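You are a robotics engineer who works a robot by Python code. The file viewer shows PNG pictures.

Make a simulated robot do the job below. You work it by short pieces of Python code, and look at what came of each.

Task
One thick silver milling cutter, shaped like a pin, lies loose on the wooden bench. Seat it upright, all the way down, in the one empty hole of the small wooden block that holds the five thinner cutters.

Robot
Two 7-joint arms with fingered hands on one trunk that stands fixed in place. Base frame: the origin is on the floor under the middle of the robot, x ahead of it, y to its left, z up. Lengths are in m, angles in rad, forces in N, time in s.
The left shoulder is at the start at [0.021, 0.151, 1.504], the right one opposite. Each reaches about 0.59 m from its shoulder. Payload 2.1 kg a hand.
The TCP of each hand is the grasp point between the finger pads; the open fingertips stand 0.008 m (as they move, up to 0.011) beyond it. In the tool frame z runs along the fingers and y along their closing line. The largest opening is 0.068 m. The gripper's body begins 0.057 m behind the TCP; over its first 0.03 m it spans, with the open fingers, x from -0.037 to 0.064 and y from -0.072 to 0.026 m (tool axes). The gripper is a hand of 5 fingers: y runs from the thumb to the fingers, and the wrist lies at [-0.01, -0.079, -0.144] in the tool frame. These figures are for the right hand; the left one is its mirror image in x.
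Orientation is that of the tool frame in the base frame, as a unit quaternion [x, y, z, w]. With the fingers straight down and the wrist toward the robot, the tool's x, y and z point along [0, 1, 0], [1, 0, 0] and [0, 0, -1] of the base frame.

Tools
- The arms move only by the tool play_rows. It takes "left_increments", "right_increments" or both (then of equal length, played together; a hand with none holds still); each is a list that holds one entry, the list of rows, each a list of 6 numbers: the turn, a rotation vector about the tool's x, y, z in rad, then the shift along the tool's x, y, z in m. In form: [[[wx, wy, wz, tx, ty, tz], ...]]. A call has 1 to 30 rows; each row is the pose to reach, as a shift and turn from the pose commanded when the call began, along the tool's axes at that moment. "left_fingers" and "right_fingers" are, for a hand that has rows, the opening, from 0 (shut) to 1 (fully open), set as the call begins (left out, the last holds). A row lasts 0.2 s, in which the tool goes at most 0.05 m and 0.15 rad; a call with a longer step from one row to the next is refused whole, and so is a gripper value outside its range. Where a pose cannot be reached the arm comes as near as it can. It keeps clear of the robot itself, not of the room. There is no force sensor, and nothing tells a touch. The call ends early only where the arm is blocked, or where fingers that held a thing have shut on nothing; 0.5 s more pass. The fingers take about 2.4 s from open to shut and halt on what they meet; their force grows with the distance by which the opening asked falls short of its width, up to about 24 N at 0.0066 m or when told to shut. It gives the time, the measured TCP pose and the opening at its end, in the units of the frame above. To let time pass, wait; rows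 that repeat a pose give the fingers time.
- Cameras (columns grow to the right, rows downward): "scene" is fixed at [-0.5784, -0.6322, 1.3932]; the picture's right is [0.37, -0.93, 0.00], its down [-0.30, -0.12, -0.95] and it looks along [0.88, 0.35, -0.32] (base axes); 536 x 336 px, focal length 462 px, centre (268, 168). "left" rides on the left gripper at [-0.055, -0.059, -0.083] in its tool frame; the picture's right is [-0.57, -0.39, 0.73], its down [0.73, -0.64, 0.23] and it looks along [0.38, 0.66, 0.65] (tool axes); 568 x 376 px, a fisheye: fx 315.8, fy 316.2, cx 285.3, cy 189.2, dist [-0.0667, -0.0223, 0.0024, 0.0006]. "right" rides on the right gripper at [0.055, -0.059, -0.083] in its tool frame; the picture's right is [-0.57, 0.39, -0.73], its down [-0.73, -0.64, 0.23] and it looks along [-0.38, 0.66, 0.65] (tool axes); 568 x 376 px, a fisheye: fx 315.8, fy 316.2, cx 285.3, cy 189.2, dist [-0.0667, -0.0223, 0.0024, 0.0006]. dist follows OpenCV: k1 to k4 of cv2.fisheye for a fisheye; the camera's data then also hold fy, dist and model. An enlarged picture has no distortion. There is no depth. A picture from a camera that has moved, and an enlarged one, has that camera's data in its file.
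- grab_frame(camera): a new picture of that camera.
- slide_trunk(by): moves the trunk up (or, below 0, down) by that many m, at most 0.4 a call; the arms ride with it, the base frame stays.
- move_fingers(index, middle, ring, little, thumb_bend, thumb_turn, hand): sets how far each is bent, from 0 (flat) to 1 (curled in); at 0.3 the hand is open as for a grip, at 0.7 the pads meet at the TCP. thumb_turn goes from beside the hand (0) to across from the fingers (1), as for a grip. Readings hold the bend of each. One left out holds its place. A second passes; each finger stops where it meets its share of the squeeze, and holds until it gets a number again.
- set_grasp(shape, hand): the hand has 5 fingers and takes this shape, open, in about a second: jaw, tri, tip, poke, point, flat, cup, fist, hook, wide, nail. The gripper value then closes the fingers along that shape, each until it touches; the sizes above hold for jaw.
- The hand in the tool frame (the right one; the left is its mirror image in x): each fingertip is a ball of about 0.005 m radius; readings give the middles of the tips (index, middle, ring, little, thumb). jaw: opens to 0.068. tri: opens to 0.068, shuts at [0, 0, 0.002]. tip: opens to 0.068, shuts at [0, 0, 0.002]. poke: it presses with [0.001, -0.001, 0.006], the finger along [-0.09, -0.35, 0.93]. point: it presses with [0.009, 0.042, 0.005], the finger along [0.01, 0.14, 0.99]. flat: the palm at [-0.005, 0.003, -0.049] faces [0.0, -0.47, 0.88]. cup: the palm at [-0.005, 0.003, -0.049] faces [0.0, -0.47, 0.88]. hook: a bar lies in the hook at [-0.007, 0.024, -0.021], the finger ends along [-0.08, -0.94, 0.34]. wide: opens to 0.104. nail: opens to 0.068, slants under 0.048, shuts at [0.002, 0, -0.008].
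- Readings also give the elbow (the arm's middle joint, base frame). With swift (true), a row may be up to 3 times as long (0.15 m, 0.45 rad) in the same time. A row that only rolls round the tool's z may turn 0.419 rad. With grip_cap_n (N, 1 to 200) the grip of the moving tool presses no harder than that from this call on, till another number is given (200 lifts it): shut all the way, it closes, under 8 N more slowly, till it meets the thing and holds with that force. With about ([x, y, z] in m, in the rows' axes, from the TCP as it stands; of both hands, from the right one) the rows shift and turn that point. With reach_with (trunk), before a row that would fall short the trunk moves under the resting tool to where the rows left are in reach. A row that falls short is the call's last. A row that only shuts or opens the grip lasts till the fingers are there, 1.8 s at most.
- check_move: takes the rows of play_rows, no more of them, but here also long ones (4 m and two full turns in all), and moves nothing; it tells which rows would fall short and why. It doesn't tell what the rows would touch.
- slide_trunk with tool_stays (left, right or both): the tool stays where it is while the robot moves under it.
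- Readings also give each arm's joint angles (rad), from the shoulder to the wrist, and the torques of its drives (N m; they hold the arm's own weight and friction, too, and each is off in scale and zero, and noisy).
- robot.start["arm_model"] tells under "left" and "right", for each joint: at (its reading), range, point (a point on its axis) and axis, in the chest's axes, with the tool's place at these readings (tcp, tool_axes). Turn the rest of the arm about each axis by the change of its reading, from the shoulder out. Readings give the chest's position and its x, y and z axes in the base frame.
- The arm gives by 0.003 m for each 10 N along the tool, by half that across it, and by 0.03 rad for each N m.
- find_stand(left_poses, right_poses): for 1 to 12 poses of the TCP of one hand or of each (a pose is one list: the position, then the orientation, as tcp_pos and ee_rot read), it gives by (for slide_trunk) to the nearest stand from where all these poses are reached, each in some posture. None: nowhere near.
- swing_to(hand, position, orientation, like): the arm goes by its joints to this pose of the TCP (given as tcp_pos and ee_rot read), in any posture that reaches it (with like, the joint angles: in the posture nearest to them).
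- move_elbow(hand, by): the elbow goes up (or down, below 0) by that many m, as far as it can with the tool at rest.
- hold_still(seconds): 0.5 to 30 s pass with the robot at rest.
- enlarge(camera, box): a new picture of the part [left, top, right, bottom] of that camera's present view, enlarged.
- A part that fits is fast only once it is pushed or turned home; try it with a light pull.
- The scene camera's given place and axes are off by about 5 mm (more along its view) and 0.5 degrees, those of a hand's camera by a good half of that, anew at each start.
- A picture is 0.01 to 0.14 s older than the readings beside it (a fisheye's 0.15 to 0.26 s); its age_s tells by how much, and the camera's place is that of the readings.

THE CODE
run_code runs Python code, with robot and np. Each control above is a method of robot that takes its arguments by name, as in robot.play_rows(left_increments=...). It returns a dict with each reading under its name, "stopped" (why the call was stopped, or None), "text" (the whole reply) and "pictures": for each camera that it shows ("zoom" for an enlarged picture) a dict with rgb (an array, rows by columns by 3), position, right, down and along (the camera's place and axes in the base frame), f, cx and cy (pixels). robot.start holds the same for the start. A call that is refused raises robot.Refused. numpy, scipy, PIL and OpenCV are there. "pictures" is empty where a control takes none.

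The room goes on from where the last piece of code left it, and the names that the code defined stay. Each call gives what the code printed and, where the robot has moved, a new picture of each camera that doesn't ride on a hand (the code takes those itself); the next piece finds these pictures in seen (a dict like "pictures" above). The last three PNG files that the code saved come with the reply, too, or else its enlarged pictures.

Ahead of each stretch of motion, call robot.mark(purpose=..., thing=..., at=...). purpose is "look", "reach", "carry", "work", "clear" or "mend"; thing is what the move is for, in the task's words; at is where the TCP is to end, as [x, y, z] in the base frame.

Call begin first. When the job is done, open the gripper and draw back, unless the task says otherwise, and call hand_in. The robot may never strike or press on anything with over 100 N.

Request:
begin()

```text
The code runs in /workdir/runs/start0.
clock: 0.0
left_tcp_pos: [0.2493, -0.0487, 1.1647]
left_ee_rot: [0.707, 0.707, 0.0, -0.001]
left_width: 0.0677
left_shape: jaw
left_bend: [0.3, 0.3, 0.3, 0.3, 0.3, 0.97]
left_fingertips: [[-0.004, 0.0384, 0.0012], [0.0063, 0.0396, 0.0028], [0.0175, 0.0393, -0.0002], [0.0286, 0.0369, -0.0114], [0.0, -0.0385, 0.0009]]
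left_joint angles: [0.106, 0.01, -0.981, 1.749, -0.442, -1.431, 0.976]
left_joint torques: [1.92, -1.93, 0.31, 1.92, -0.17, 0.14, 0.03]
left_elbow: [0.0568, 0.1336, 1.2882]
right_tcp_pos: [0.2397, -0.2486, 1.1611]
right_ee_rot: [0.707, 0.708, -0.001, -0.002]
right_width: 0.0675
right_shape: jaw
right_bend: [0.3, 0.3, 0.3, 0.3, 0.3, 0.97]
right_fingertips: [[0.0042, 0.038, 0.0026], [-0.0069, 0.0392, 0.0034], [-0.0186, 0.0385, -0.0003], [-0.0284, 0.0371, -0.012], [0.001, -0.0393, 0.0004]]
right_joint angles: [-0.492, 0.679, 0.063, 2.033, 0.431, -0.86, 0.318]
right_joint torques: [0.67, 2.64, 1.45, 1.79, -0.03, 0.2, 0.01]
right_elbow: [-0.0387, -0.2905, 1.3396]
trunk travel left (down, up): [-0.743, 0.161]
chest position: [0.0028, -0.0026, 1.504]
chest axes: [[1.0, 0.0, -0.0039], [0.0, 1.0, 0.0017], [0.0039, -0.0017, 1.0]]
at 0 s; pictures: scene
```

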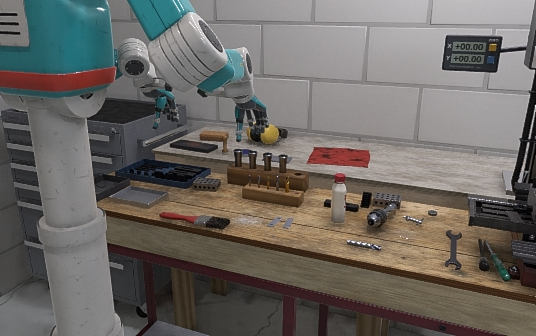

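```python
from PIL import Image
import json
def save(p,name,scale=1):
    im=Image.fromarray(p['rgb'])
    if scale!=1: im=im.resize((int(im.width*scale),int(im.height*scale)),Image.LANCZOS)
    im.save(name)
print(robot.start.keys())
print(robot.start['arm_model'])
r=robot.enlarge(camera='scene',box=[210,135,330,215]); z1=r['pictures']['zoom']; save(z1,'z1.png'); print({k:v for k,v in z1.items() if k!='rgb'}, z1['rgb'].shape)
r=robot.enlarge(camera='scene',box=[320,180,450,265]); z2=r['pictures']['zoom']; save(z2,'z2.png')
r=robot.grab_frame(camera='right'); print(r['text']); h=r['pictures']['right']; save(h,'h.png',2);print({k:v for k,v in h.items() if k!='rgb'})
```

```text
dict_keys(['stopped', 'text', 'clock', 'left_tcp_pos', 'left_ee_rot', 'left_width', 'left_shape', 'left_bend', 'left_fingertips', 'left_joint angles', 'left_joint torques', 'left_elbow', 'right_tcp_pos', 'right_ee_rot', 'right_width', 'right_shape', 'right_bend', 'right_fingertips', 'right_joint angles', 'right_joint torques', 'right_elbow', 'trunk travel left (down, up)', 'chest position', 'chest axes', 'pictures', 'arm_model'])
{'left': {'at': [0.10612, 0.01134, -0.98018, 1.74917, -0.44157, -1.431, 0.97494], 'range': [[-1.15192, 2.96706], [-0.40143, 2.56563], [-2.56563, 2.56563], [0.03491, 2.51327], [-2.86234, 2.86234], [-2.00713, 2.00713], [-3.00197, 3.00197]], 'point': [[0.0176, 0.0943, 0.0001], [0.0176, 0.1534, 0.0], [0.0246, 0.1541, -0.0652], [0.0551, 0.1345, -0.2158], [0.0943, 0.0781, -0.2257], [0.1665, -0.0341, -0.1945], [0.1998, -0.0342, -0.2383]], 'axis': [[0.0, -1.0, 0.0017], [0.9942, 0.0002, 0.1075], [-0.1075, -0.0096, 0.9942], [-0.8251, -0.5569, -0.0946], [-0.5267, 0.819, -0.2276], [-0.6587, -0.5625, -0.4998], [-0.6055, 0.0019, 0.7959]], 'slides': [False, False, False, False, False, False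, False], 'tcp': [0.2464, -0.0444, -0.338], 'tool_axes': [[0.0, 1.0, -0.0024], [1.0, 0.0, 0.0046], [0.0046, -0.0024, -1.0]]}, 'right': {'at': [-0.49183, 0.67928, 0.06213, 2.03383, 0.43179, -0.86062, 0.3173], 'range': [[-1.15192, 2.96706], [-0.40143, 2.56563], [-2.56563, 2.56563], [0.03491, 2.51327], [-2.86234, 2.86234], [-2.00713, 2.00713], [-3.00197, 3.00197]], 'point': [[0.0176, -0.0891, 0.0004], [0.0176, -0.1483, 0.0005], [-0.0064, -0.1895, -0.0444], [-0.0396, -0.287, -0.1602], [0.0247, -0.2865, -0.1861], [0.1574, -0.254, -0.1975], [0.1907, -0.2541, -0.2413]], 'axis': [[0.0, -1.0, 0.0017], [-0.8822, 0.0008, 0.4709], [-0.3663, -0.6294, -0.6853], [0.2405, -0.7755, 0.5837], [0.9678, 0.2373, -0.0835], [0.2493, -0.9492, 0.1921], [0.6054, -0.0021, -0.7959]], 'slides': [False, False, False, False, False, False, False], 'tcp': [0.2372, -0.2445, -0.3411], 'tool_axes': [[-0.001, 1.0, -0.0034], [1.0, 0.001, 0.0045], [0.0045, -0.0034, -1.0]]}}
{'position': array([-0.5784, -0.6322,  1.3932]), 'right': array([ 0.369 , -0.9294,  0.    ]), 'down': array([-0.2972, -0.118 , -0.9475]), 'along': array([ 0.8807,  0.3496, -0.3197]), 'f': 1938.6, 'cx': 259.6, 'cy': 138.6, 'age_s': 0.075} (336, 536, 3)
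taken
{'position': array([ 0.1834, -0.1936,  1.2445]), 'right': array([ 0.3878, -0.5662,  0.7273]), 'down': array([-0.6407, -0.7328, -0.2289]), 'along': array([ 0.6626, -0.3773, -0.647 ]), 'f': 315.8, 'cx': 285.3, 'cy': 189.2, 'fy': 316.2, 'dist': array([-0.0667, -0.0223,  0.0024,  0.0006]), 'model': 'fisheye', 'age_s': 0.243}
at 0 s; pictures: z1.png, z2.png, h.png
```

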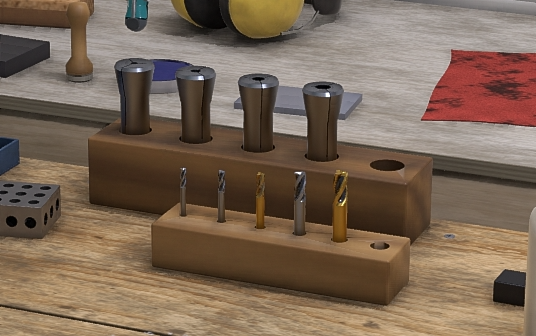

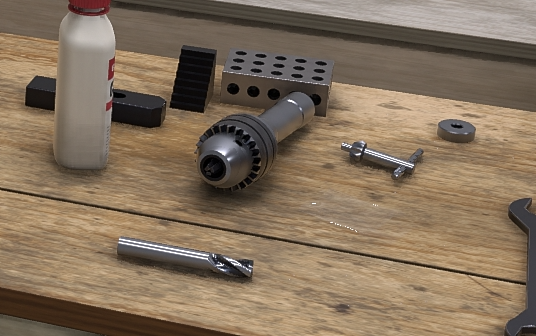

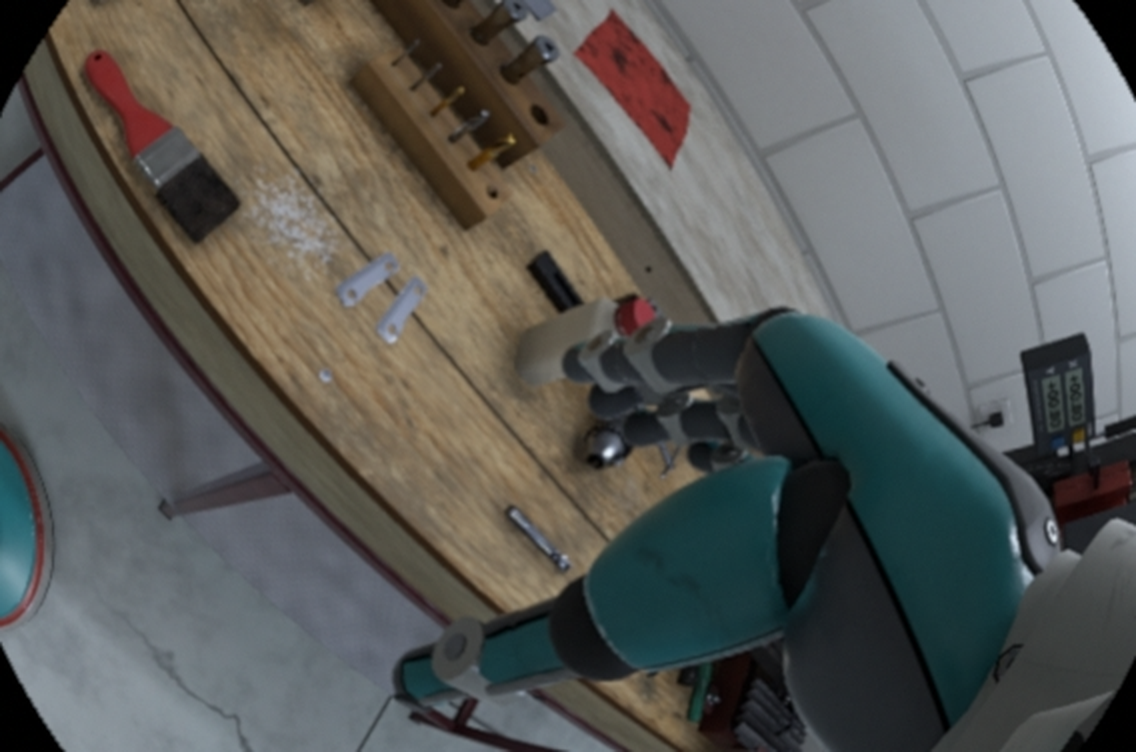

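```python
r=robot.grab_frame(camera='left'); hl=r['pictures']['left']; save(hl,'hl.png',2)
r=robot.enlarge(camera='right',box=[170,10,290,125]); zr1=r['pictures']['zoom']; save(zr1,'zr1.png',2); print({k:v for k,v in zr1.items() if k!='rgb'}, zr1['rgb'].shape)
r=robot.enlarge(camera='right',box=[225,240,315,300]); zr2=r['pictures']['zoom']; save(zr2,'zr2.png',2); print({k:v for k,v in zr2.items() if k!='rgb'}, zr2['rgb'].shape)
```

```text
{'position': array([ 0.1834, -0.1936,  1.2445]), 'right': array([ 0.3878, -0.5662,  0.7273]), 'down': array([-0.6407, -0.7328, -0.2289]), 'along': array([ 0.6626, -0.3773, -0.647 ]), 'f': 1130.1, 'cx': 531.9, 'cy': 801.0, 'age_s': 0.243} (568, 568, 3)
{'position': array([ 0.1834, -0.1936,  1.2445]), 'right': array([ 0.3878, -0.5662,  0.7273]), 'down': array([-0.6407, -0.7328, -0.2289]), 'along': array([ 0.6626, -0.3773, -0.647 ]), 'f': 1872.4, 'cx': 382.1, 'cy': -219.4, 'age_s': 0.243} (568, 568, 3)
at 0 s; pictures: hl.png, zr1.png, zr2.png
```

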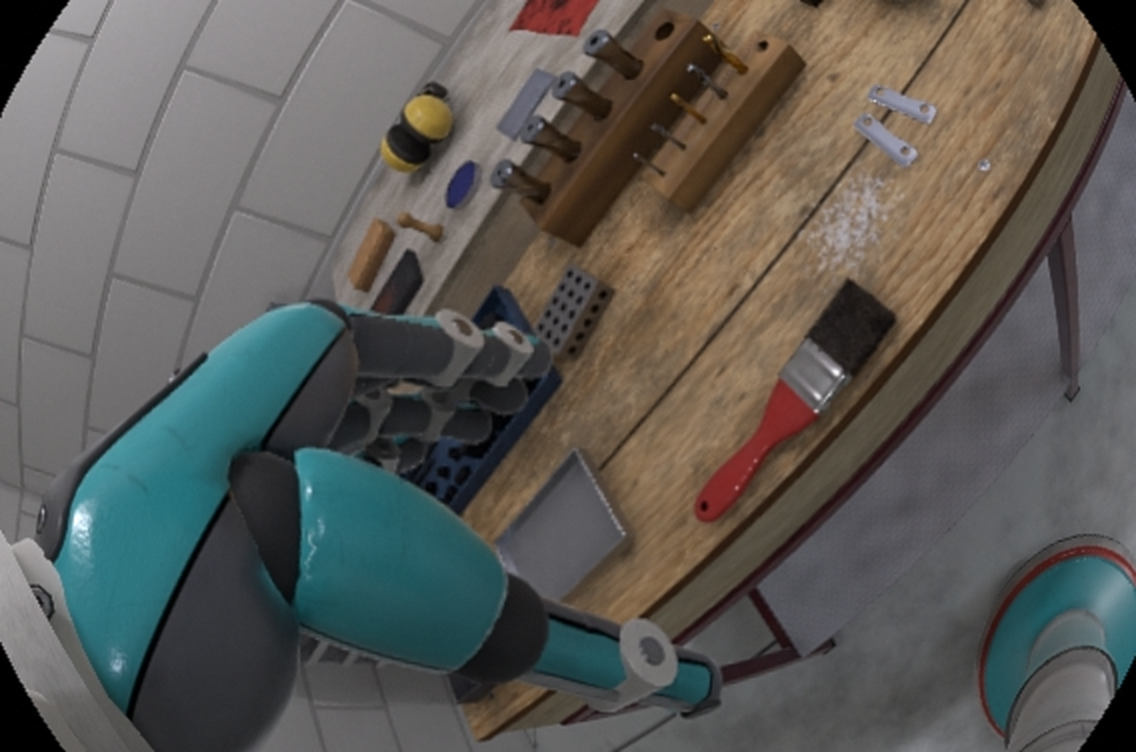

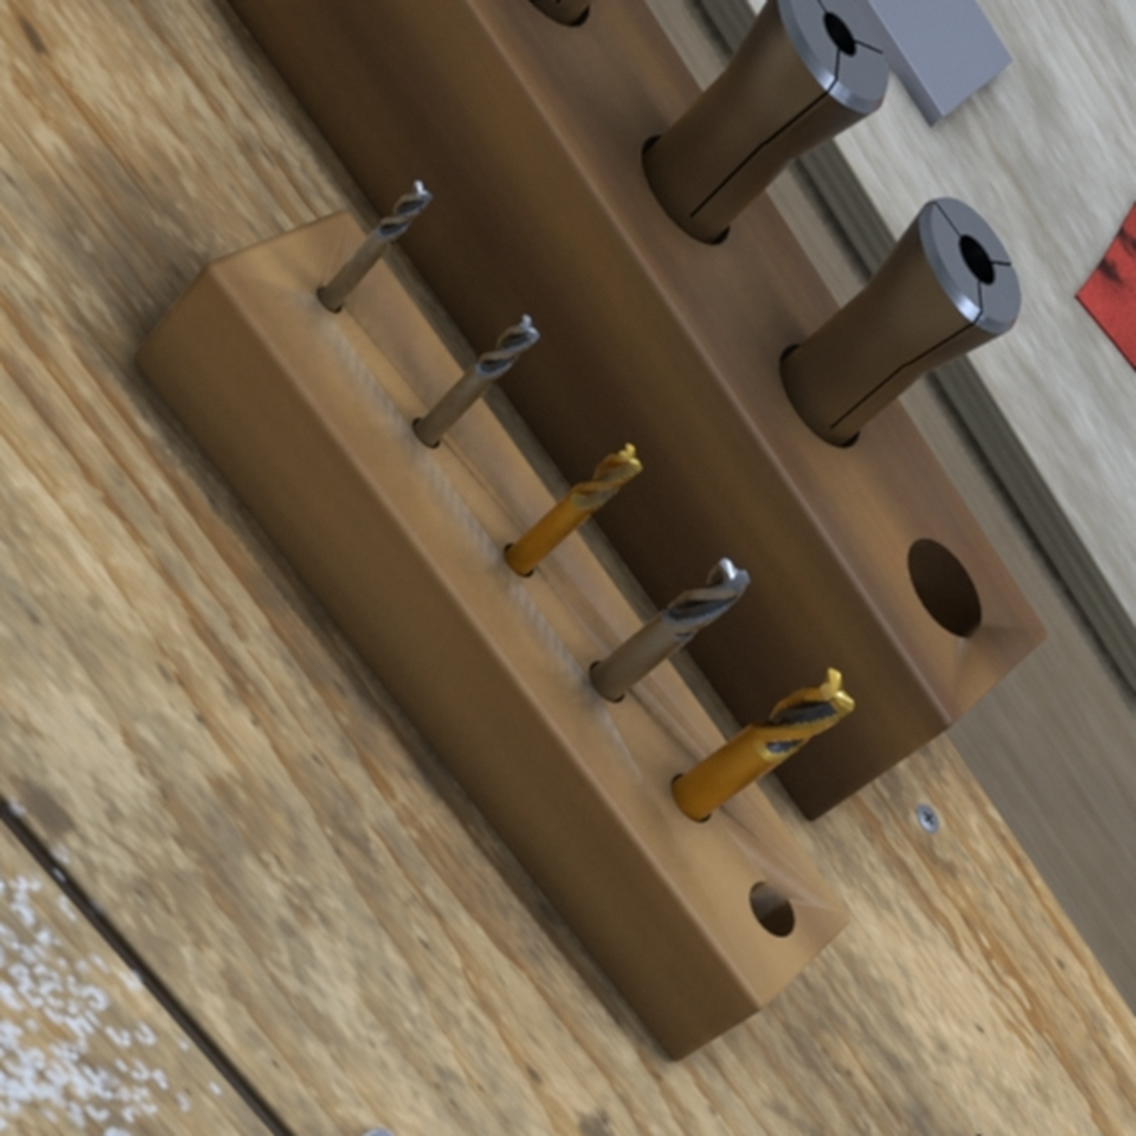

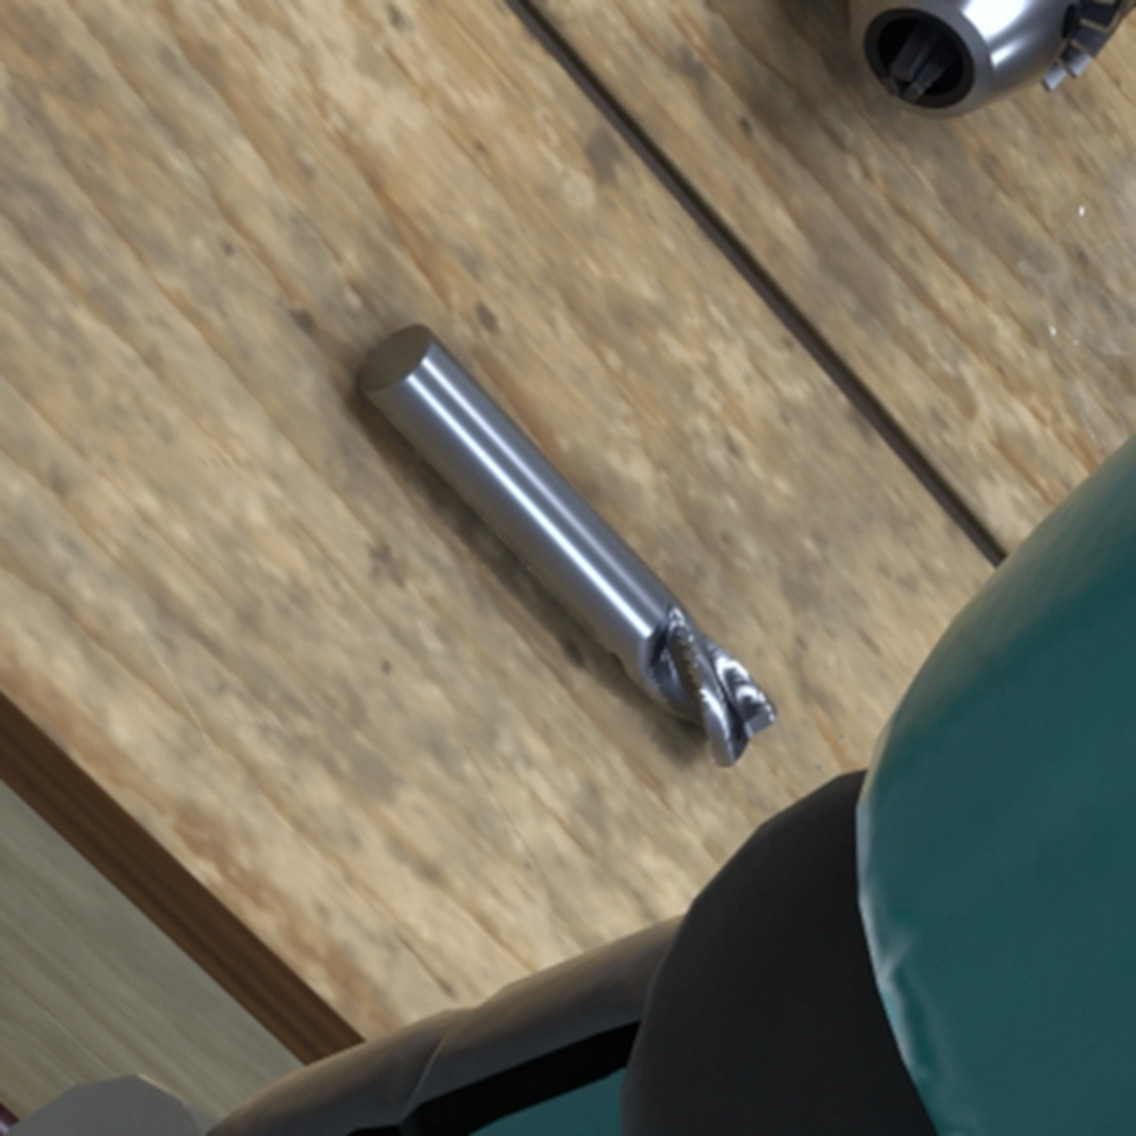

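```python
r=robot.enlarge(camera='left',box=[305,0,415,110]); zl1=r['pictures']['zoom']; save(zl1,'zl1.png',2); print({k:v for k,v in zl1.items() if k!='rgb'}, zl1['rgb'].shape)
r=robot.enlarge(camera='scene',box=[235,160,320,213]); z1=r['pictures']['zoom']; save(z1,'z1.png',2.5); print({k:v for k,v in z1.items() if k!='rgb'}, z1['rgb'].shape)
r=robot.enlarge(camera='scene',box=[320,215,405,268]); z2=r['pictures']['zoom']; save(z2,'z2.png',2.5); print({k:v for k,v in z2.items() if k!='rgb'})
```

```text
{'position': array([ 0.1913, -0.1042,  1.2476]), 'right': array([-0.3878, -0.5654, -0.728 ]), 'down': array([-0.6408,  0.7331, -0.2279]), 'along': array([ 0.6625,  0.3782, -0.6466]), 'f': 1078.3, 'cx': -40.9, 'cy': 845.3, 'age_s': 0.227} (568, 568, 3)
{'position': array([-0.5784, -0.6322,  1.3932]), 'right': array([ 0.369 , -0.9294,  0.    ]), 'down': array([-0.2972, -0.118 , -0.9475]), 'along': array([ 0.8807,  0.3496, -0.3197]), 'f': 2910.6, 'cx': 208.1, 'cy': 51.3, 'age_s': 0.075} (336, 536, 3)
{'position': array([-0.5784, -0.6322,  1.3932]), 'right': array([ 0.369 , -0.9294,  0.    ]), 'down': array([-0.2972, -0.118 , -0.9475]), 'along': array([ 0.8807,  0.3496, -0.3197]), 'f': 2910.6, 'cx': -327.9, 'cy': -295.5, 'age_s': 0.075}
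at 0 s; pictures: zl1.png, z1.png, z2.png
```

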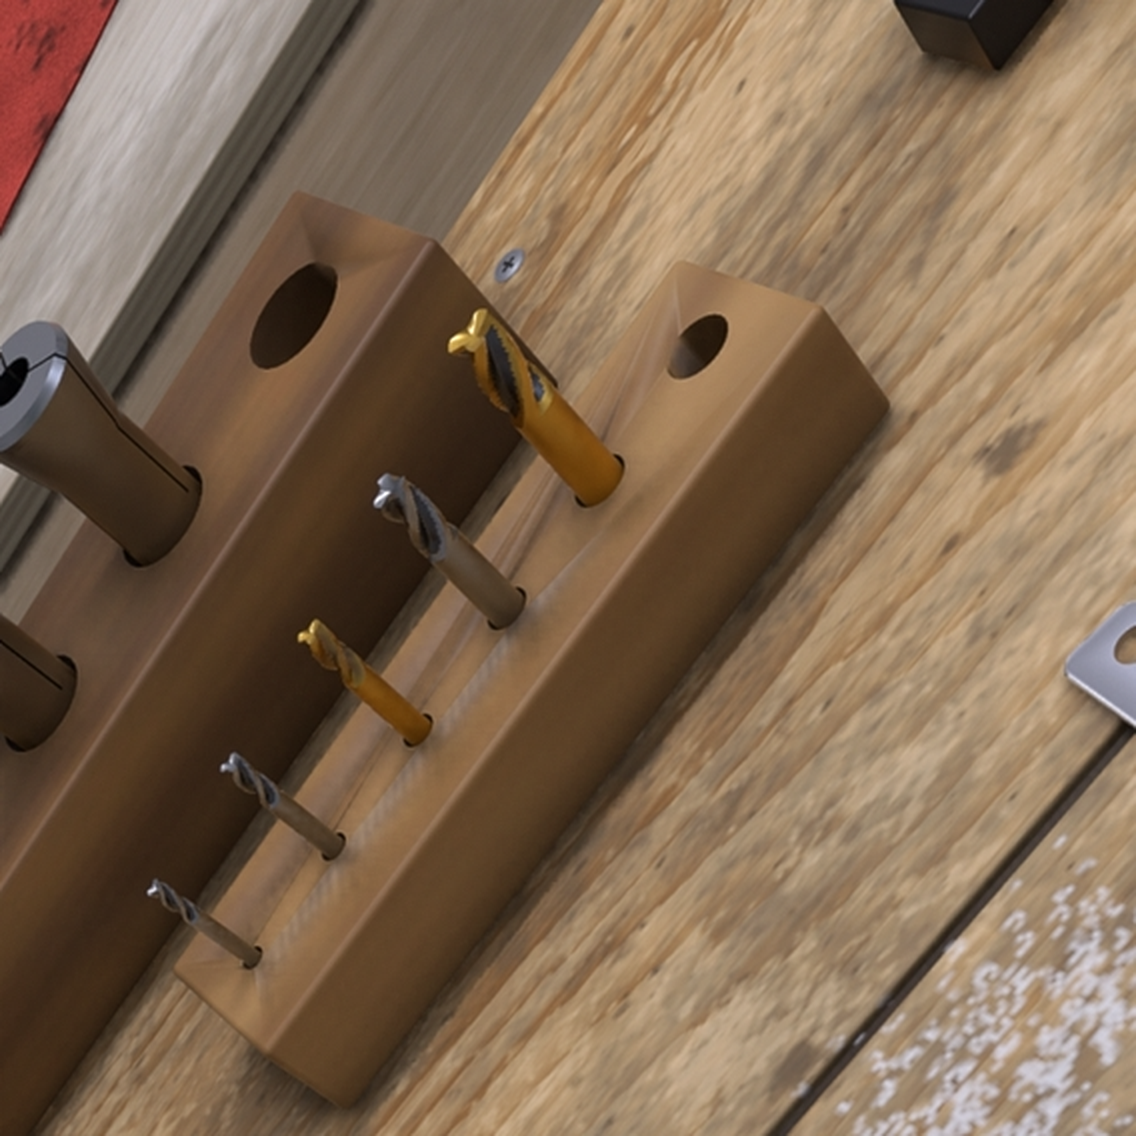

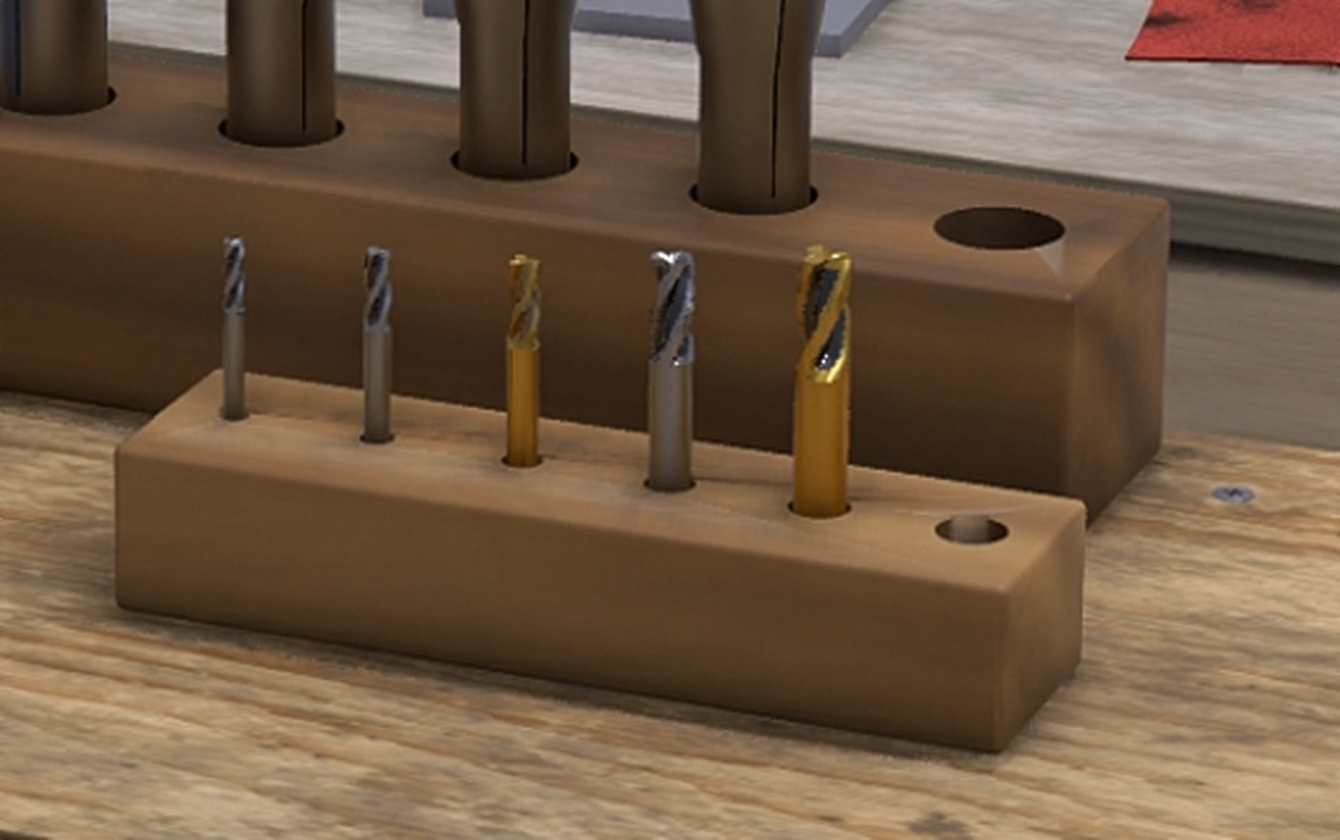

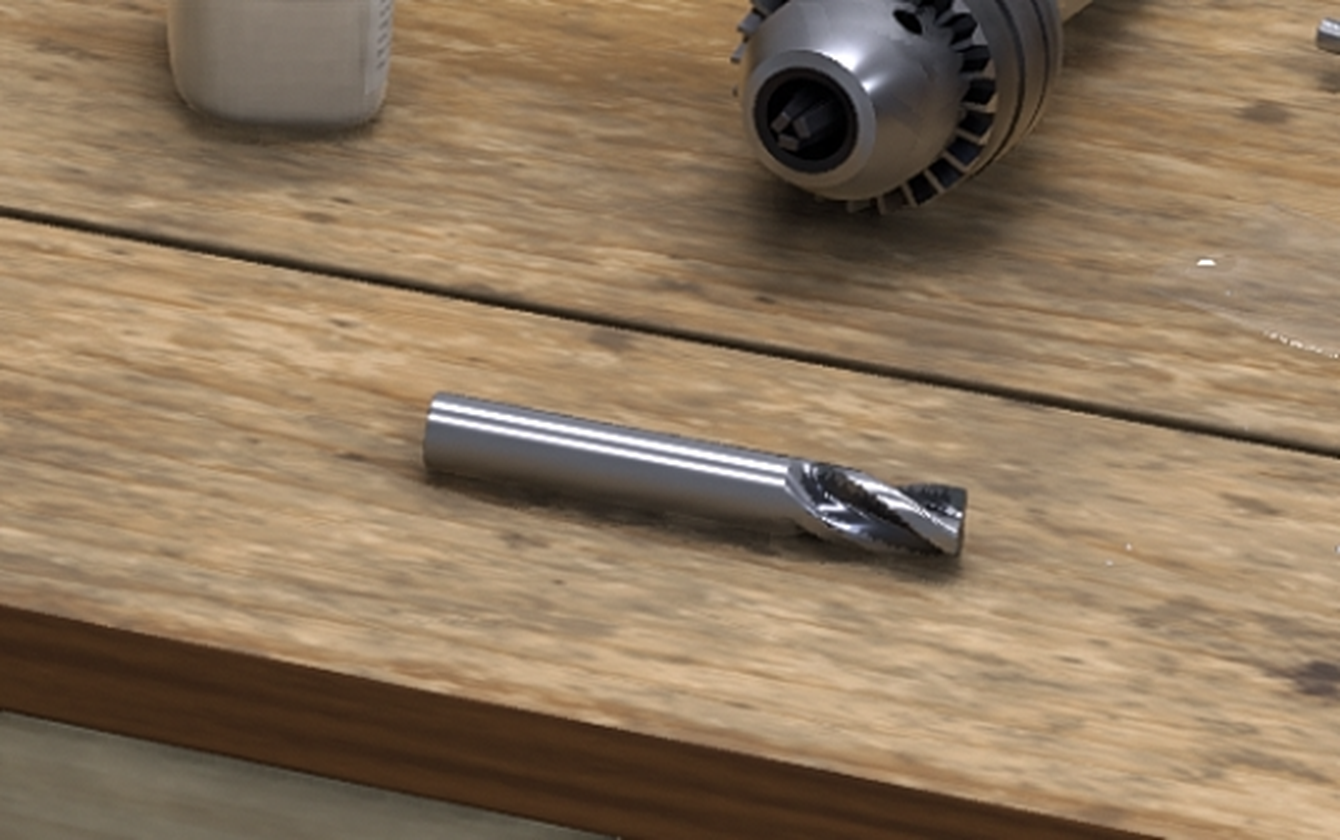

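```python
import cv2
from scipy.spatial.transform import Rotation as Rot
np.set_printoptions(precision=4,suppress=True,linewidth=160)
def ray(p,u,v,s=1):
    u=(u+0.5)/s-0.5 if False else u/s; v=v/s
    if p.get('model')=='fisheye':
        K=np.array([[p['f'],0,p['cx']],[0,p['fy'],p['cy']],[0,0,1]])
        x,y=cv2.fisheye.undistortPoints(np.array([[[u,v]]],float),K,np.array(p['dist'],float))[0,0]
    else:
        x=(u-p['cx'])/p['f']; y=(v-p['cy'])/p['f']
    d=p['along']+x*p['right']+y*p['down']
    return np.array(p['position']),d/np.linalg.norm(d)
def proj(p,X,s=1):
    d=np.array(X)-p['position']; c=np.array([d@p['right'],d@p['down'],d@p['along']])
    if p.get('model')=='fisheye':
        K=np.array([[p['f'],0,p['cx']],[0,p['fy'],p['cy']],[0,0,1]])
        return cv2.fisheye.distortPoints(np.array([[[c[0]/c[2],c[1]/c[2]]]]),K,np.array(p['dist'],float))[0,0]*s
    return np.array([p['cx']+p['f']*c[0]/c[2],p['cy']+p['f']*c[1]/c[2]])*s
def tri(rays):
    A=np.zeros((3,3));b=np.zeros(3)
    for o,d in rays:
        M=np.eye(3)-np.outer(d,d);A+=M;b+=M@o
    X=np.linalg.solve(A,b)
    return X,np.array([np.linalg.norm(np.cross(X-o,d)) for o,d in rays])
def onz(r,z):
    o,d=r; return o+d*(z-o[2])/d[2]
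pts={
'hole':[(z1,971,529,2.5),(zr1,772,909,2),(zl1,697,346,2)],
'bighole':[(z1,999,228,2.5),(zr1,944,588,2),(zl1,293,315,2)],
'screw':[(z1,1234,493,2.5),(zr1,927,818,2),(zl1,509,265,2)],
'FRtop':[(z1,1006,591,2.5),(zr1,762,1005,2),(zl1,820,305,2)],
'FRbot':[(z1,1001,752,2.5),(zr1,676,1062,2),(zl1,890,405,2)],
'BRtop':[(z1,1085,503,2.5),(zr1,849,915,2),(zl1,681,260,2)],
'FLtop':[(z1,116,450,2.5),(zr1,209,266,2),(zl1,270,1055,2)],
'FLbot':[(z1,117,605,2.5),(zr1,135,357,2),(zl1,345,1108,2)],
'goldtip':[(z1,826,254,2.5),(zr1,838,692,2),(zl1,468,332,2)],
'shankend':[(z2,432,432,2.5),(zr2,396,358,2)],
'fluteend':[(z2,962,521,2.5),(zr2,745,735,2)],
'speck':[(z2,1206,263,2.5),(zr2,1081,211,2)],
'speck2':[(z2,1129,547,2.5),(zr2,843,739,2)],
'dot':[(z2,560,581,2.5),(zr2,386,666,2)],
'chuck':[(z2,806,119,2.5),(zr2,918,57,2)],
}
P={}
for k,v in pts.items():
    X,e=tri([ray(*a) for a in v]);P[k]=X;print(k,X,e, tri([ray(*a) for a in v[1:]]) if len(v)==3 else '')
print(np.linalg.norm(P['shankend']-P['fluteend']))
```

```text
hole [ 0.6288 -0.2395  0.8823] [0.0057 0.006  0.0012] (array([ 0.6198, -0.2363,  0.8868]), array([0.0032, 0.0032]))
bighole [ 0.7437 -0.2076  0.9003] [0.0053 0.0067 0.0016] (array([ 0.7246, -0.2043,  0.9096]), array([0.0038, 0.0038]))
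screw [ 0.7557 -0.2551  0.8453] [0.0054 0.0065 0.0014] (array([ 0.7381, -0.2506,  0.8551]), array([0.0036, 0.0036]))
FRtop [ 0.6053 -0.2543  0.8814] [0.0052 0.0056 0.0009] (array([ 0.5945, -0.2504,  0.888 ]), array([0.0029, 0.0029]))
FRbot [ 0.6033 -0.2542  0.8496] [0.0058 0.0056 0.0014] (array([ 0.5984, -0.2516,  0.8511]), array([0.0028, 0.0028]))
BRtop [ 0.6535 -0.2542  0.8806] [0.0056 0.0061 0.0006] (array([ 0.6365, -0.2491,  0.8912]), array([0.0029, 0.0029]))
FLtop [ 0.6035 -0.0711  0.8827] [0.0088 0.0065 0.0034] (array([ 0.6036, -0.0674,  0.8786]), array([0.0028, 0.0028]))
FLbot [ 0.6036 -0.0707  0.8508] [0.0086 0.0069 0.0036] (array([ 0.6052, -0.0667,  0.8452]), array([0.0034, 0.0034]))
goldtip [ 0.6329 -0.209   0.9317] [0.0054 0.0062 0.0014] (array([ 0.6231, -0.2064,  0.9359]), array([0.0035, 0.0035]))
shankend [ 0.4322 -0.4375  0.8579] [0.0033 0.0033] 
fluteend [ 0.4311 -0.519   0.8594] [0.0029 0.0029] 
speck [ 0.5518 -0.542   0.852 ] [0.0014 0.0014] 
speck2 [ 0.4477 -0.5425  0.8516] [0.0025 0.0025] 
dot [ 0.4022 -0.4638  0.8527] [0.0033 0.0033] 
chuck [ 0.5228 -0.4785  0.8783] [0.0032 0.0032] 
0.08149804124829368
at 0 s; pictures: none, as the robot has not moved
```

```python
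R0=np.array([[0,1,0],[1,0,0],[0,0,-1.]]).T
def Rx(a): return Rot.from_euler('x',a,degrees=True).as_matrix()
def Ry(a): return Rot.from_euler('y',a,degrees=True).as_matrix()
def Rz(a): return Rot.from_euler('z',a,degrees=True).as_matrix()
def pose(p,R): return [float(x) for x in p]+[float(x) for x in Rot.from_matrix(R).as_quat()]
def fs(hand,poses):
    r=robot.find_stand(**{hand+'_poses':poses}); return r
pc=np.array([0.431,-0.49,0.858]); ph=np.array([0.627,-0.239,0.925])
r=fs('right',[pose(pc,R0)]);print(r)
print('right flipped',fs('right',[pose(pc,Rz(180)@R0)])['text'])
print('left',fs('left',[pose(pc,R0)])['text'])
for a in (0,30,45):
  for yaw in (0,30,60,90):
    print('R thumbdown a',a,'yaw',yaw,fs('right',[pose(ph,Rz(yaw)@Rx(-90)@Rx(a)@R0)])['text'])
for yaw in (0,-30,-60,-90):
    print('R thumbup yaw',yaw,fs('right',[pose(ph,Rz(yaw)@Rx(90)@R0)])['text'])
print('down',fs('right',[pose(ph,R0)])['text'])
```

```text
{'stopped': None, 'text': 'by: None', 'by': None, 'pictures': {}}
right flipped by: None
left by: None
R thumbdown a 0 yaw 0 by: None
R thumbdown a 0 yaw 30 by: None
R thumbdown a 0 yaw 60 by: None
R thumbdown a 0 yaw 90 by: None
R thumbdown a 30 yaw 0 by: None
R thumbdown a 30 yaw 30 by: None
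R thumbdown a 30 yaw 60 by: None
R thumbdown a 30 yaw 90 by: None
R thumbdown a 45 yaw 0 by: None
R thumbdown a 45 yaw 30 by: None
R thumbdown a 45 yaw 60 by: None
R thumbdown a 45 yaw 90 by: None
R thumbup yaw 0 by: None
R thumbup yaw -30 by: None
R thumbup yaw -60 by: None
R thumbup yaw -90 by: None
down by: None
at 0 s; pictures: scene
```

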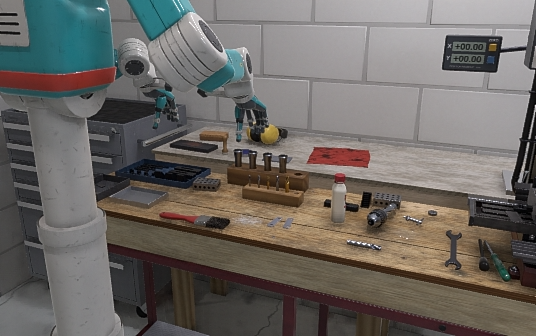

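```python
import time
t=time.time()
print(pose(pc,R0))
print(fs('right',[pose([0.24,-0.25,1.16],R0)])['text'],time.time()-t)
for y in (-0.24,-0.48):
  for x in (0.25,0.3,0.35,0.4,0.45,0.5,0.55,0.6):
    print(x,y,[fs('right',[pose([x,y,z],R0)])['by'] for z in (0.86,0.93,1.0)])
print(time.time()-t)
def rows_for(p0,Rc,targets):
    return [list(map(float,np.r_[Rot.from_matrix(Rc.T@R).as_rotvec(),Rc.T@(np.array(p)-p0)])) for p,R in targets]
p0=np.array(robot.start['right_tcp_pos']);Rs=Rot.from_quat(robot.start['right_ee_rot']).as_matrix()
print(robot.check_move(right_increments=[rows_for(p0,Rs,[(pc,R0)])])['text'])
print(robot.check_move(right_increments=[rows_for(p0,Rs,[(ph,R0)])])['text'])
```

```text
[0.431, -0.49, 0.858, 0.7071067811865475, 0.7071067811865475, 0.0, 0.0]
by: 0.0 0.06666254997253418
0.25 -0.24 [-0.3, -0.2, -0.1]
0.3 -0.24 [-0.3, -0.2, -0.2]
0.35 -0.24 [-0.3, -0.3, -0.2]
0.4 -0.24 [-0.4, -0.3, -0.3]
0.45 -0.24 [-0.5, -0.5, -0.4]
0.5 -0.24 [-0.5, -0.5, -0.4]
0.55 -0.24 [None, None, None]
0.6 -0.24 [None, None, None]
0.25 -0.48 [-0.5, -0.4, -0.4]
0.3 -0.48 [-0.5, -0.4, -0.4]
0.35 -0.48 [None, None, None]
0.4 -0.48 [None, None, None]
0.45 -0.48 [None, None, None]
0.5 -0.48 [None, None, None]
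0.55 -0.48 [None, None, None]
0.6 -0.48 [None, None, None]
3.217665910720825
right hand would fall short: row 1 (row 1: the arm is stretched; short by 0.272 m and 0.0 rad; no clear posture reaches the last pose from here; with reach_with the robot looks for a place from which the rows are in reach)
right fingertips at the last pose, as now bent (base frame): [[0.47, -0.485, 0.858], [0.471, -0.496, 0.857], [0.471, -0.507, 0.86], [0.469, -0.517, 0.872], [0.393, -0.489, 0.858]]
right hand would fall short: row 1 (row 1: the arm is stretched; short by 0.278 m and 0.0 rad; no clear posture reaches the last pose from here; with reach_with the robot looks for a place from which the rows are in reach)
right fingertips at the last pose, as now bent (base frame): [[0.666, -0.234, 0.925], [0.667, -0.245, 0.924], [0.667, -0.256, 0.927], [0.665, -0.266, 0.939], [0.589, -0.238, 0.926]]
at 0 s; pictures: scene
```

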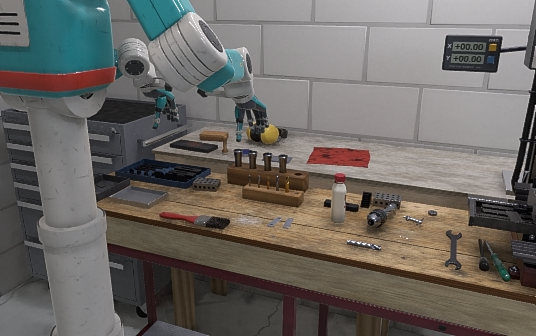

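```python
for x in (0.2,0.3,0.4,0.5,0.6,0.7):
    print(x,[fs('right',[pose([x,-0.24,z],R0)])['by'] for z in (0.3,0.4,0.5,0.6,0.7,0.8)])
for p,R in ((pc,R0),(ph,R0),(ph,Ry(-50)@R0),(pc,Rz(-35)@Ry(-45)@R0)):
  try:
    print(robot.check_move(right_increments=[rows_for(p0,Rs,[(p,R)])],reach_with='trunk')['text'])
  except Exception as e: print('ERR',e)
  print(fs('right',[pose(p,R)])['text'])
r=robot.enlarge(camera='scene',box=[0,0,268,336]); save(r['pictures']['zoom'],'a.png',2)
r=robot.enlarge(camera='scene',box=[0,0,290,180]); save(r['pictures']['zoom'],'b.png',2)
r=robot.enlarge(camera='scene',box=[270,130,536,310]); z3=r['pictures']['zoom'];save(z3,'c.png',2.5)
```

```text
0.2 [-0.7, -0.7, -0.6, -0.5, -0.4, -0.3]
0.3 [-0.7, -0.7, -0.6, -0.5, -0.4, -0.3]
0.4 [None, -0.7, -0.7, -0.6, -0.5, -0.4]
0.5 [None, None, -0.7, -0.7, -0.7, -0.6]
0.6 [None, None, None, None, None, None]
0.7 [None, None, None, None, None, None]
right hand would fall short: row 1 (row 1: the arm is stretched; short by 0.272 m and 0.0 rad; no clear posture reaches the last pose from here; with reach_with the robot looks for a place from which the rows are in reach)
right fingertips at the last pose, as now bent (base frame): [[0.47, -0.485, 0.858], [0.471, -0.496, 0.857], [0.471, -0.507, 0.86], [0.469, -0.517, 0.872], [0.393, -0.489, 0.858]]
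by: None
right hand would fall short: row 1 (row 1: the arm is stretched; short by 0.278 m and 0.0 rad; no clear posture reaches the last pose from here; with reach_with the robot looks for a place from which the rows are in reach)
right fingertips at the last pose, as now bent (base frame): [[0.666, -0.234, 0.925], [0.667, -0.245, 0.924], [0.667, -0.256, 0.927], [0.665, -0.266, 0.939], [0.589, -0.238, 0.926]]
by: None
right hand would fall short: row 1 (row 1: the arm is stretched; short by 0.276 m and 0.524 rad; the last pose is in reach with the trunk moved by -0.55 m; with reach_with the robot looks for a place from which the rows are in reach)
right fingertips at the last pose, as now bent (base frame): [[0.654, -0.234, 0.955], [0.655, -0.245, 0.955], [0.653, -0.256, 0.957], [0.642, -0.266, 0.963], [0.604, -0.238, 0.896]]
by: None
right hand would fall short: row 1 (row 1: the arm is stretched; short by 0.264 m and 0.611 rad; the last pose is in reach with the trunk moved by -0.45 m; with reach_with the robot looks for a place from which the rows are in reach)
right fingertips at the last pose, as now bent (base frame): [[0.457, -0.502, 0.885], [0.452, -0.512, 0.885], [0.444, -0.52, 0.887], [0.43, -0.522, 0.894], [0.41, -0.474, 0.831]]
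by: -0.6
at 0 s; pictures: scene, a.png, b.png, c.png
```

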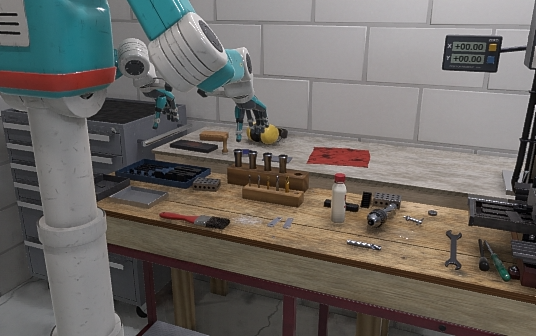

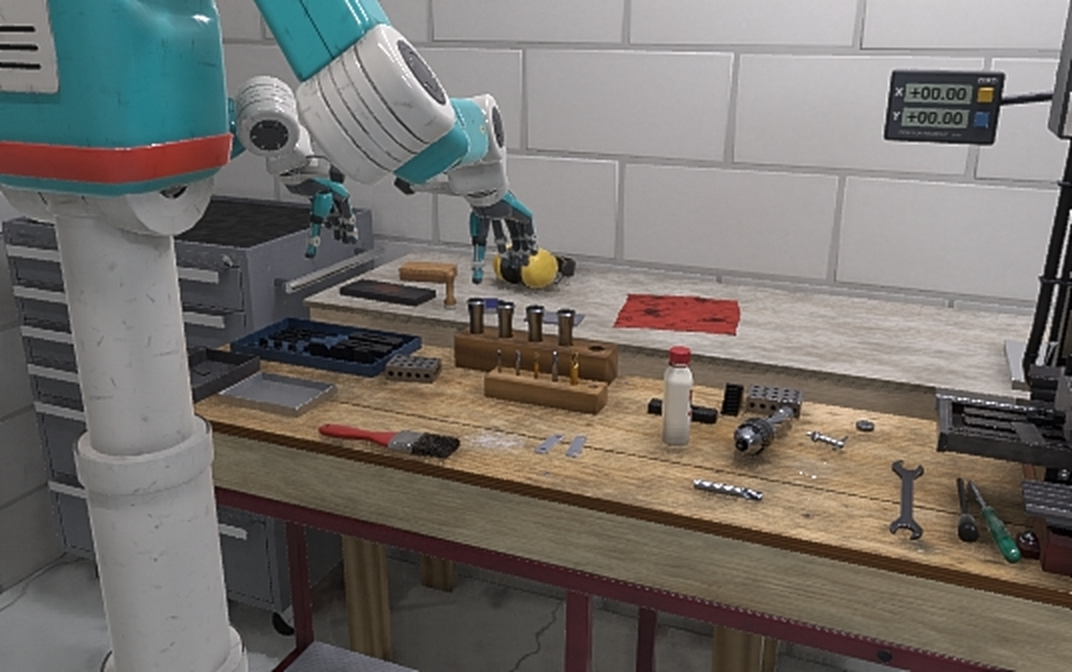

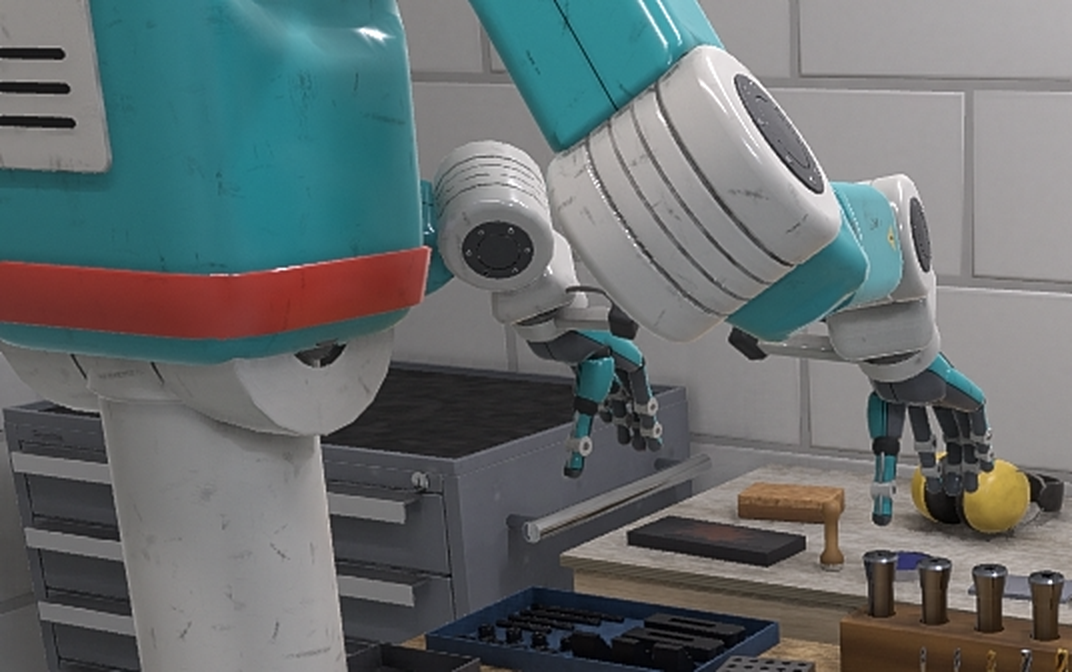

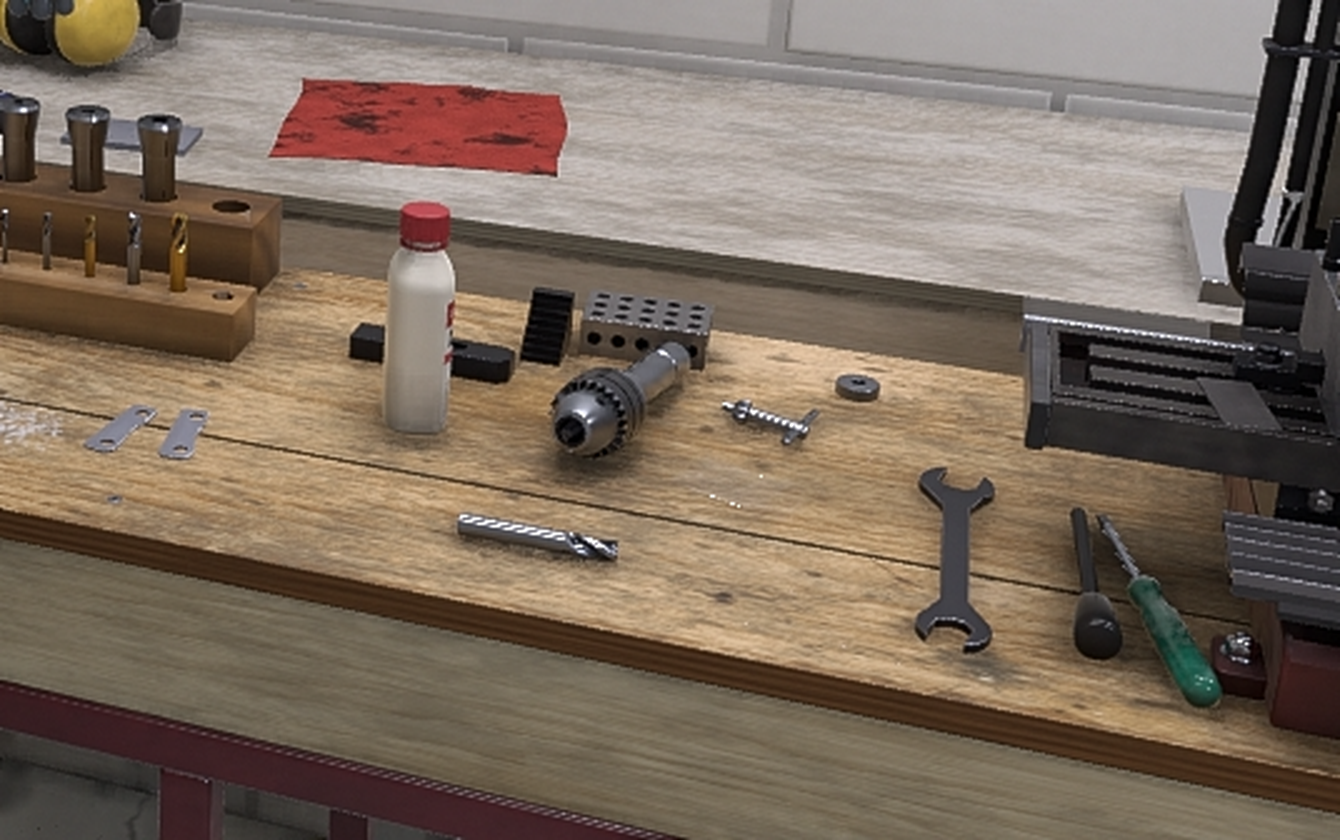

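```python
import re
W=np.array([-0.01,-0.079,-0.144])
def cm(p,R,hand='right',full=False):
    st=robot.start
    p0=np.array(st[hand+'_tcp_pos']);Rs=Rot.from_quat(st[hand+'_ee_rot']).as_matrix()
    r=robot.check_move(**{hand+'_increments':[rows_for(p0,Rs,[(p,R)])]})
    t=r['text'].split('\n')[0]
    if full: return r
    m=re.search(r'trunk moved by (-?[\d.]+)',t)
    return float(m.group(1)) if m else (None if 'short' in t else 0.0)
print({k:v for k,v in cm(ph,Ry(-50)@R0,full=True).items()})
R=Ry(-55)@R0
for z in (1.6,1.5,1.4,1.3,1.2,1.1,1.05,1.0,0.95,0.9,0.85,0.8,0.7,0.6):
    lo,hi=0.3,0.7;b=None
    for i in range(8):
        m=(lo+hi)/2
        v=cm(np.array([m,-0.151,z])-R@W,R)
        if v is None: hi=m
        else: lo=m;b=v
    lo2,hi2=0.3,0.7;b2=None
    for i in range(8):
        m=(lo2+hi2)/2
        v=fs('right',[pose(np.array([m,-0.151,z])-R@W,R)])['by']
        if v is None: hi2=m
        else: lo2=m;b2=v
    print(z,round(lo,3),b,round(lo2,3),b2)
```

```text
{'stopped': None, 'text': 'right hand would fall short: row 1 (row 1: the arm is stretched; short by 0.276 m and 0.524 rad; the last pose is in reach with the trunk moved by -0.55 m; with reach_with the robot looks for a place from which the rows are in reach)\nright fingertips at the last pose, as now bent (base frame): [[0.654, -0.234, 0.955], [0.655, -0.245, 0.955], [0.653, -0.256, 0.957], [0.642, -0.266, 0.963], [0.604, -0.238, 0.896]]', 'right hand would fall short': 'row 1 (row 1: the arm is stretched; short by 0.276 m and 0.524 rad; the last pose is in reach with the trunk moved by -0.55 m; with reach_with the robot looks for a place from which the rows are in reach)', 'right fingertips at the last pose, as now bent (base frame)': [[0.654, -0.234, 0.955], [0.655, -0.245, 0.955], [0.653, -0.256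, 0.957], [0.642, -0.266, 0.963], [0.604, -0.238, 0.896]], 'pictures': {}}
1.6 0.445 0.1 0.422 0.1
1.5 0.447 0.0 0.422 0.0
1.4 0.447 -0.1 0.423 -0.1
1.3 0.45 -0.2 0.427 -0.2
1.2 0.456 -0.35 0.431 -0.3
1.1 0.466 -0.45 0.441 -0.4
1.05 0.472 -0.5 0.45 -0.5
1.0 0.48 -0.55 0.455 -0.6
0.95 0.487 -0.6 0.464 -0.6
0.9 0.495 -0.65 0.473 -0.7
0.85 0.505 -0.7 0.483 -0.7
0.8 0.508 -0.7 0.487 -0.7
0.7 0.497 -0.7 0.475 -0.7
0.6 0.458 -0.7 0.434 -0.7
at 0 s; pictures: scene
```

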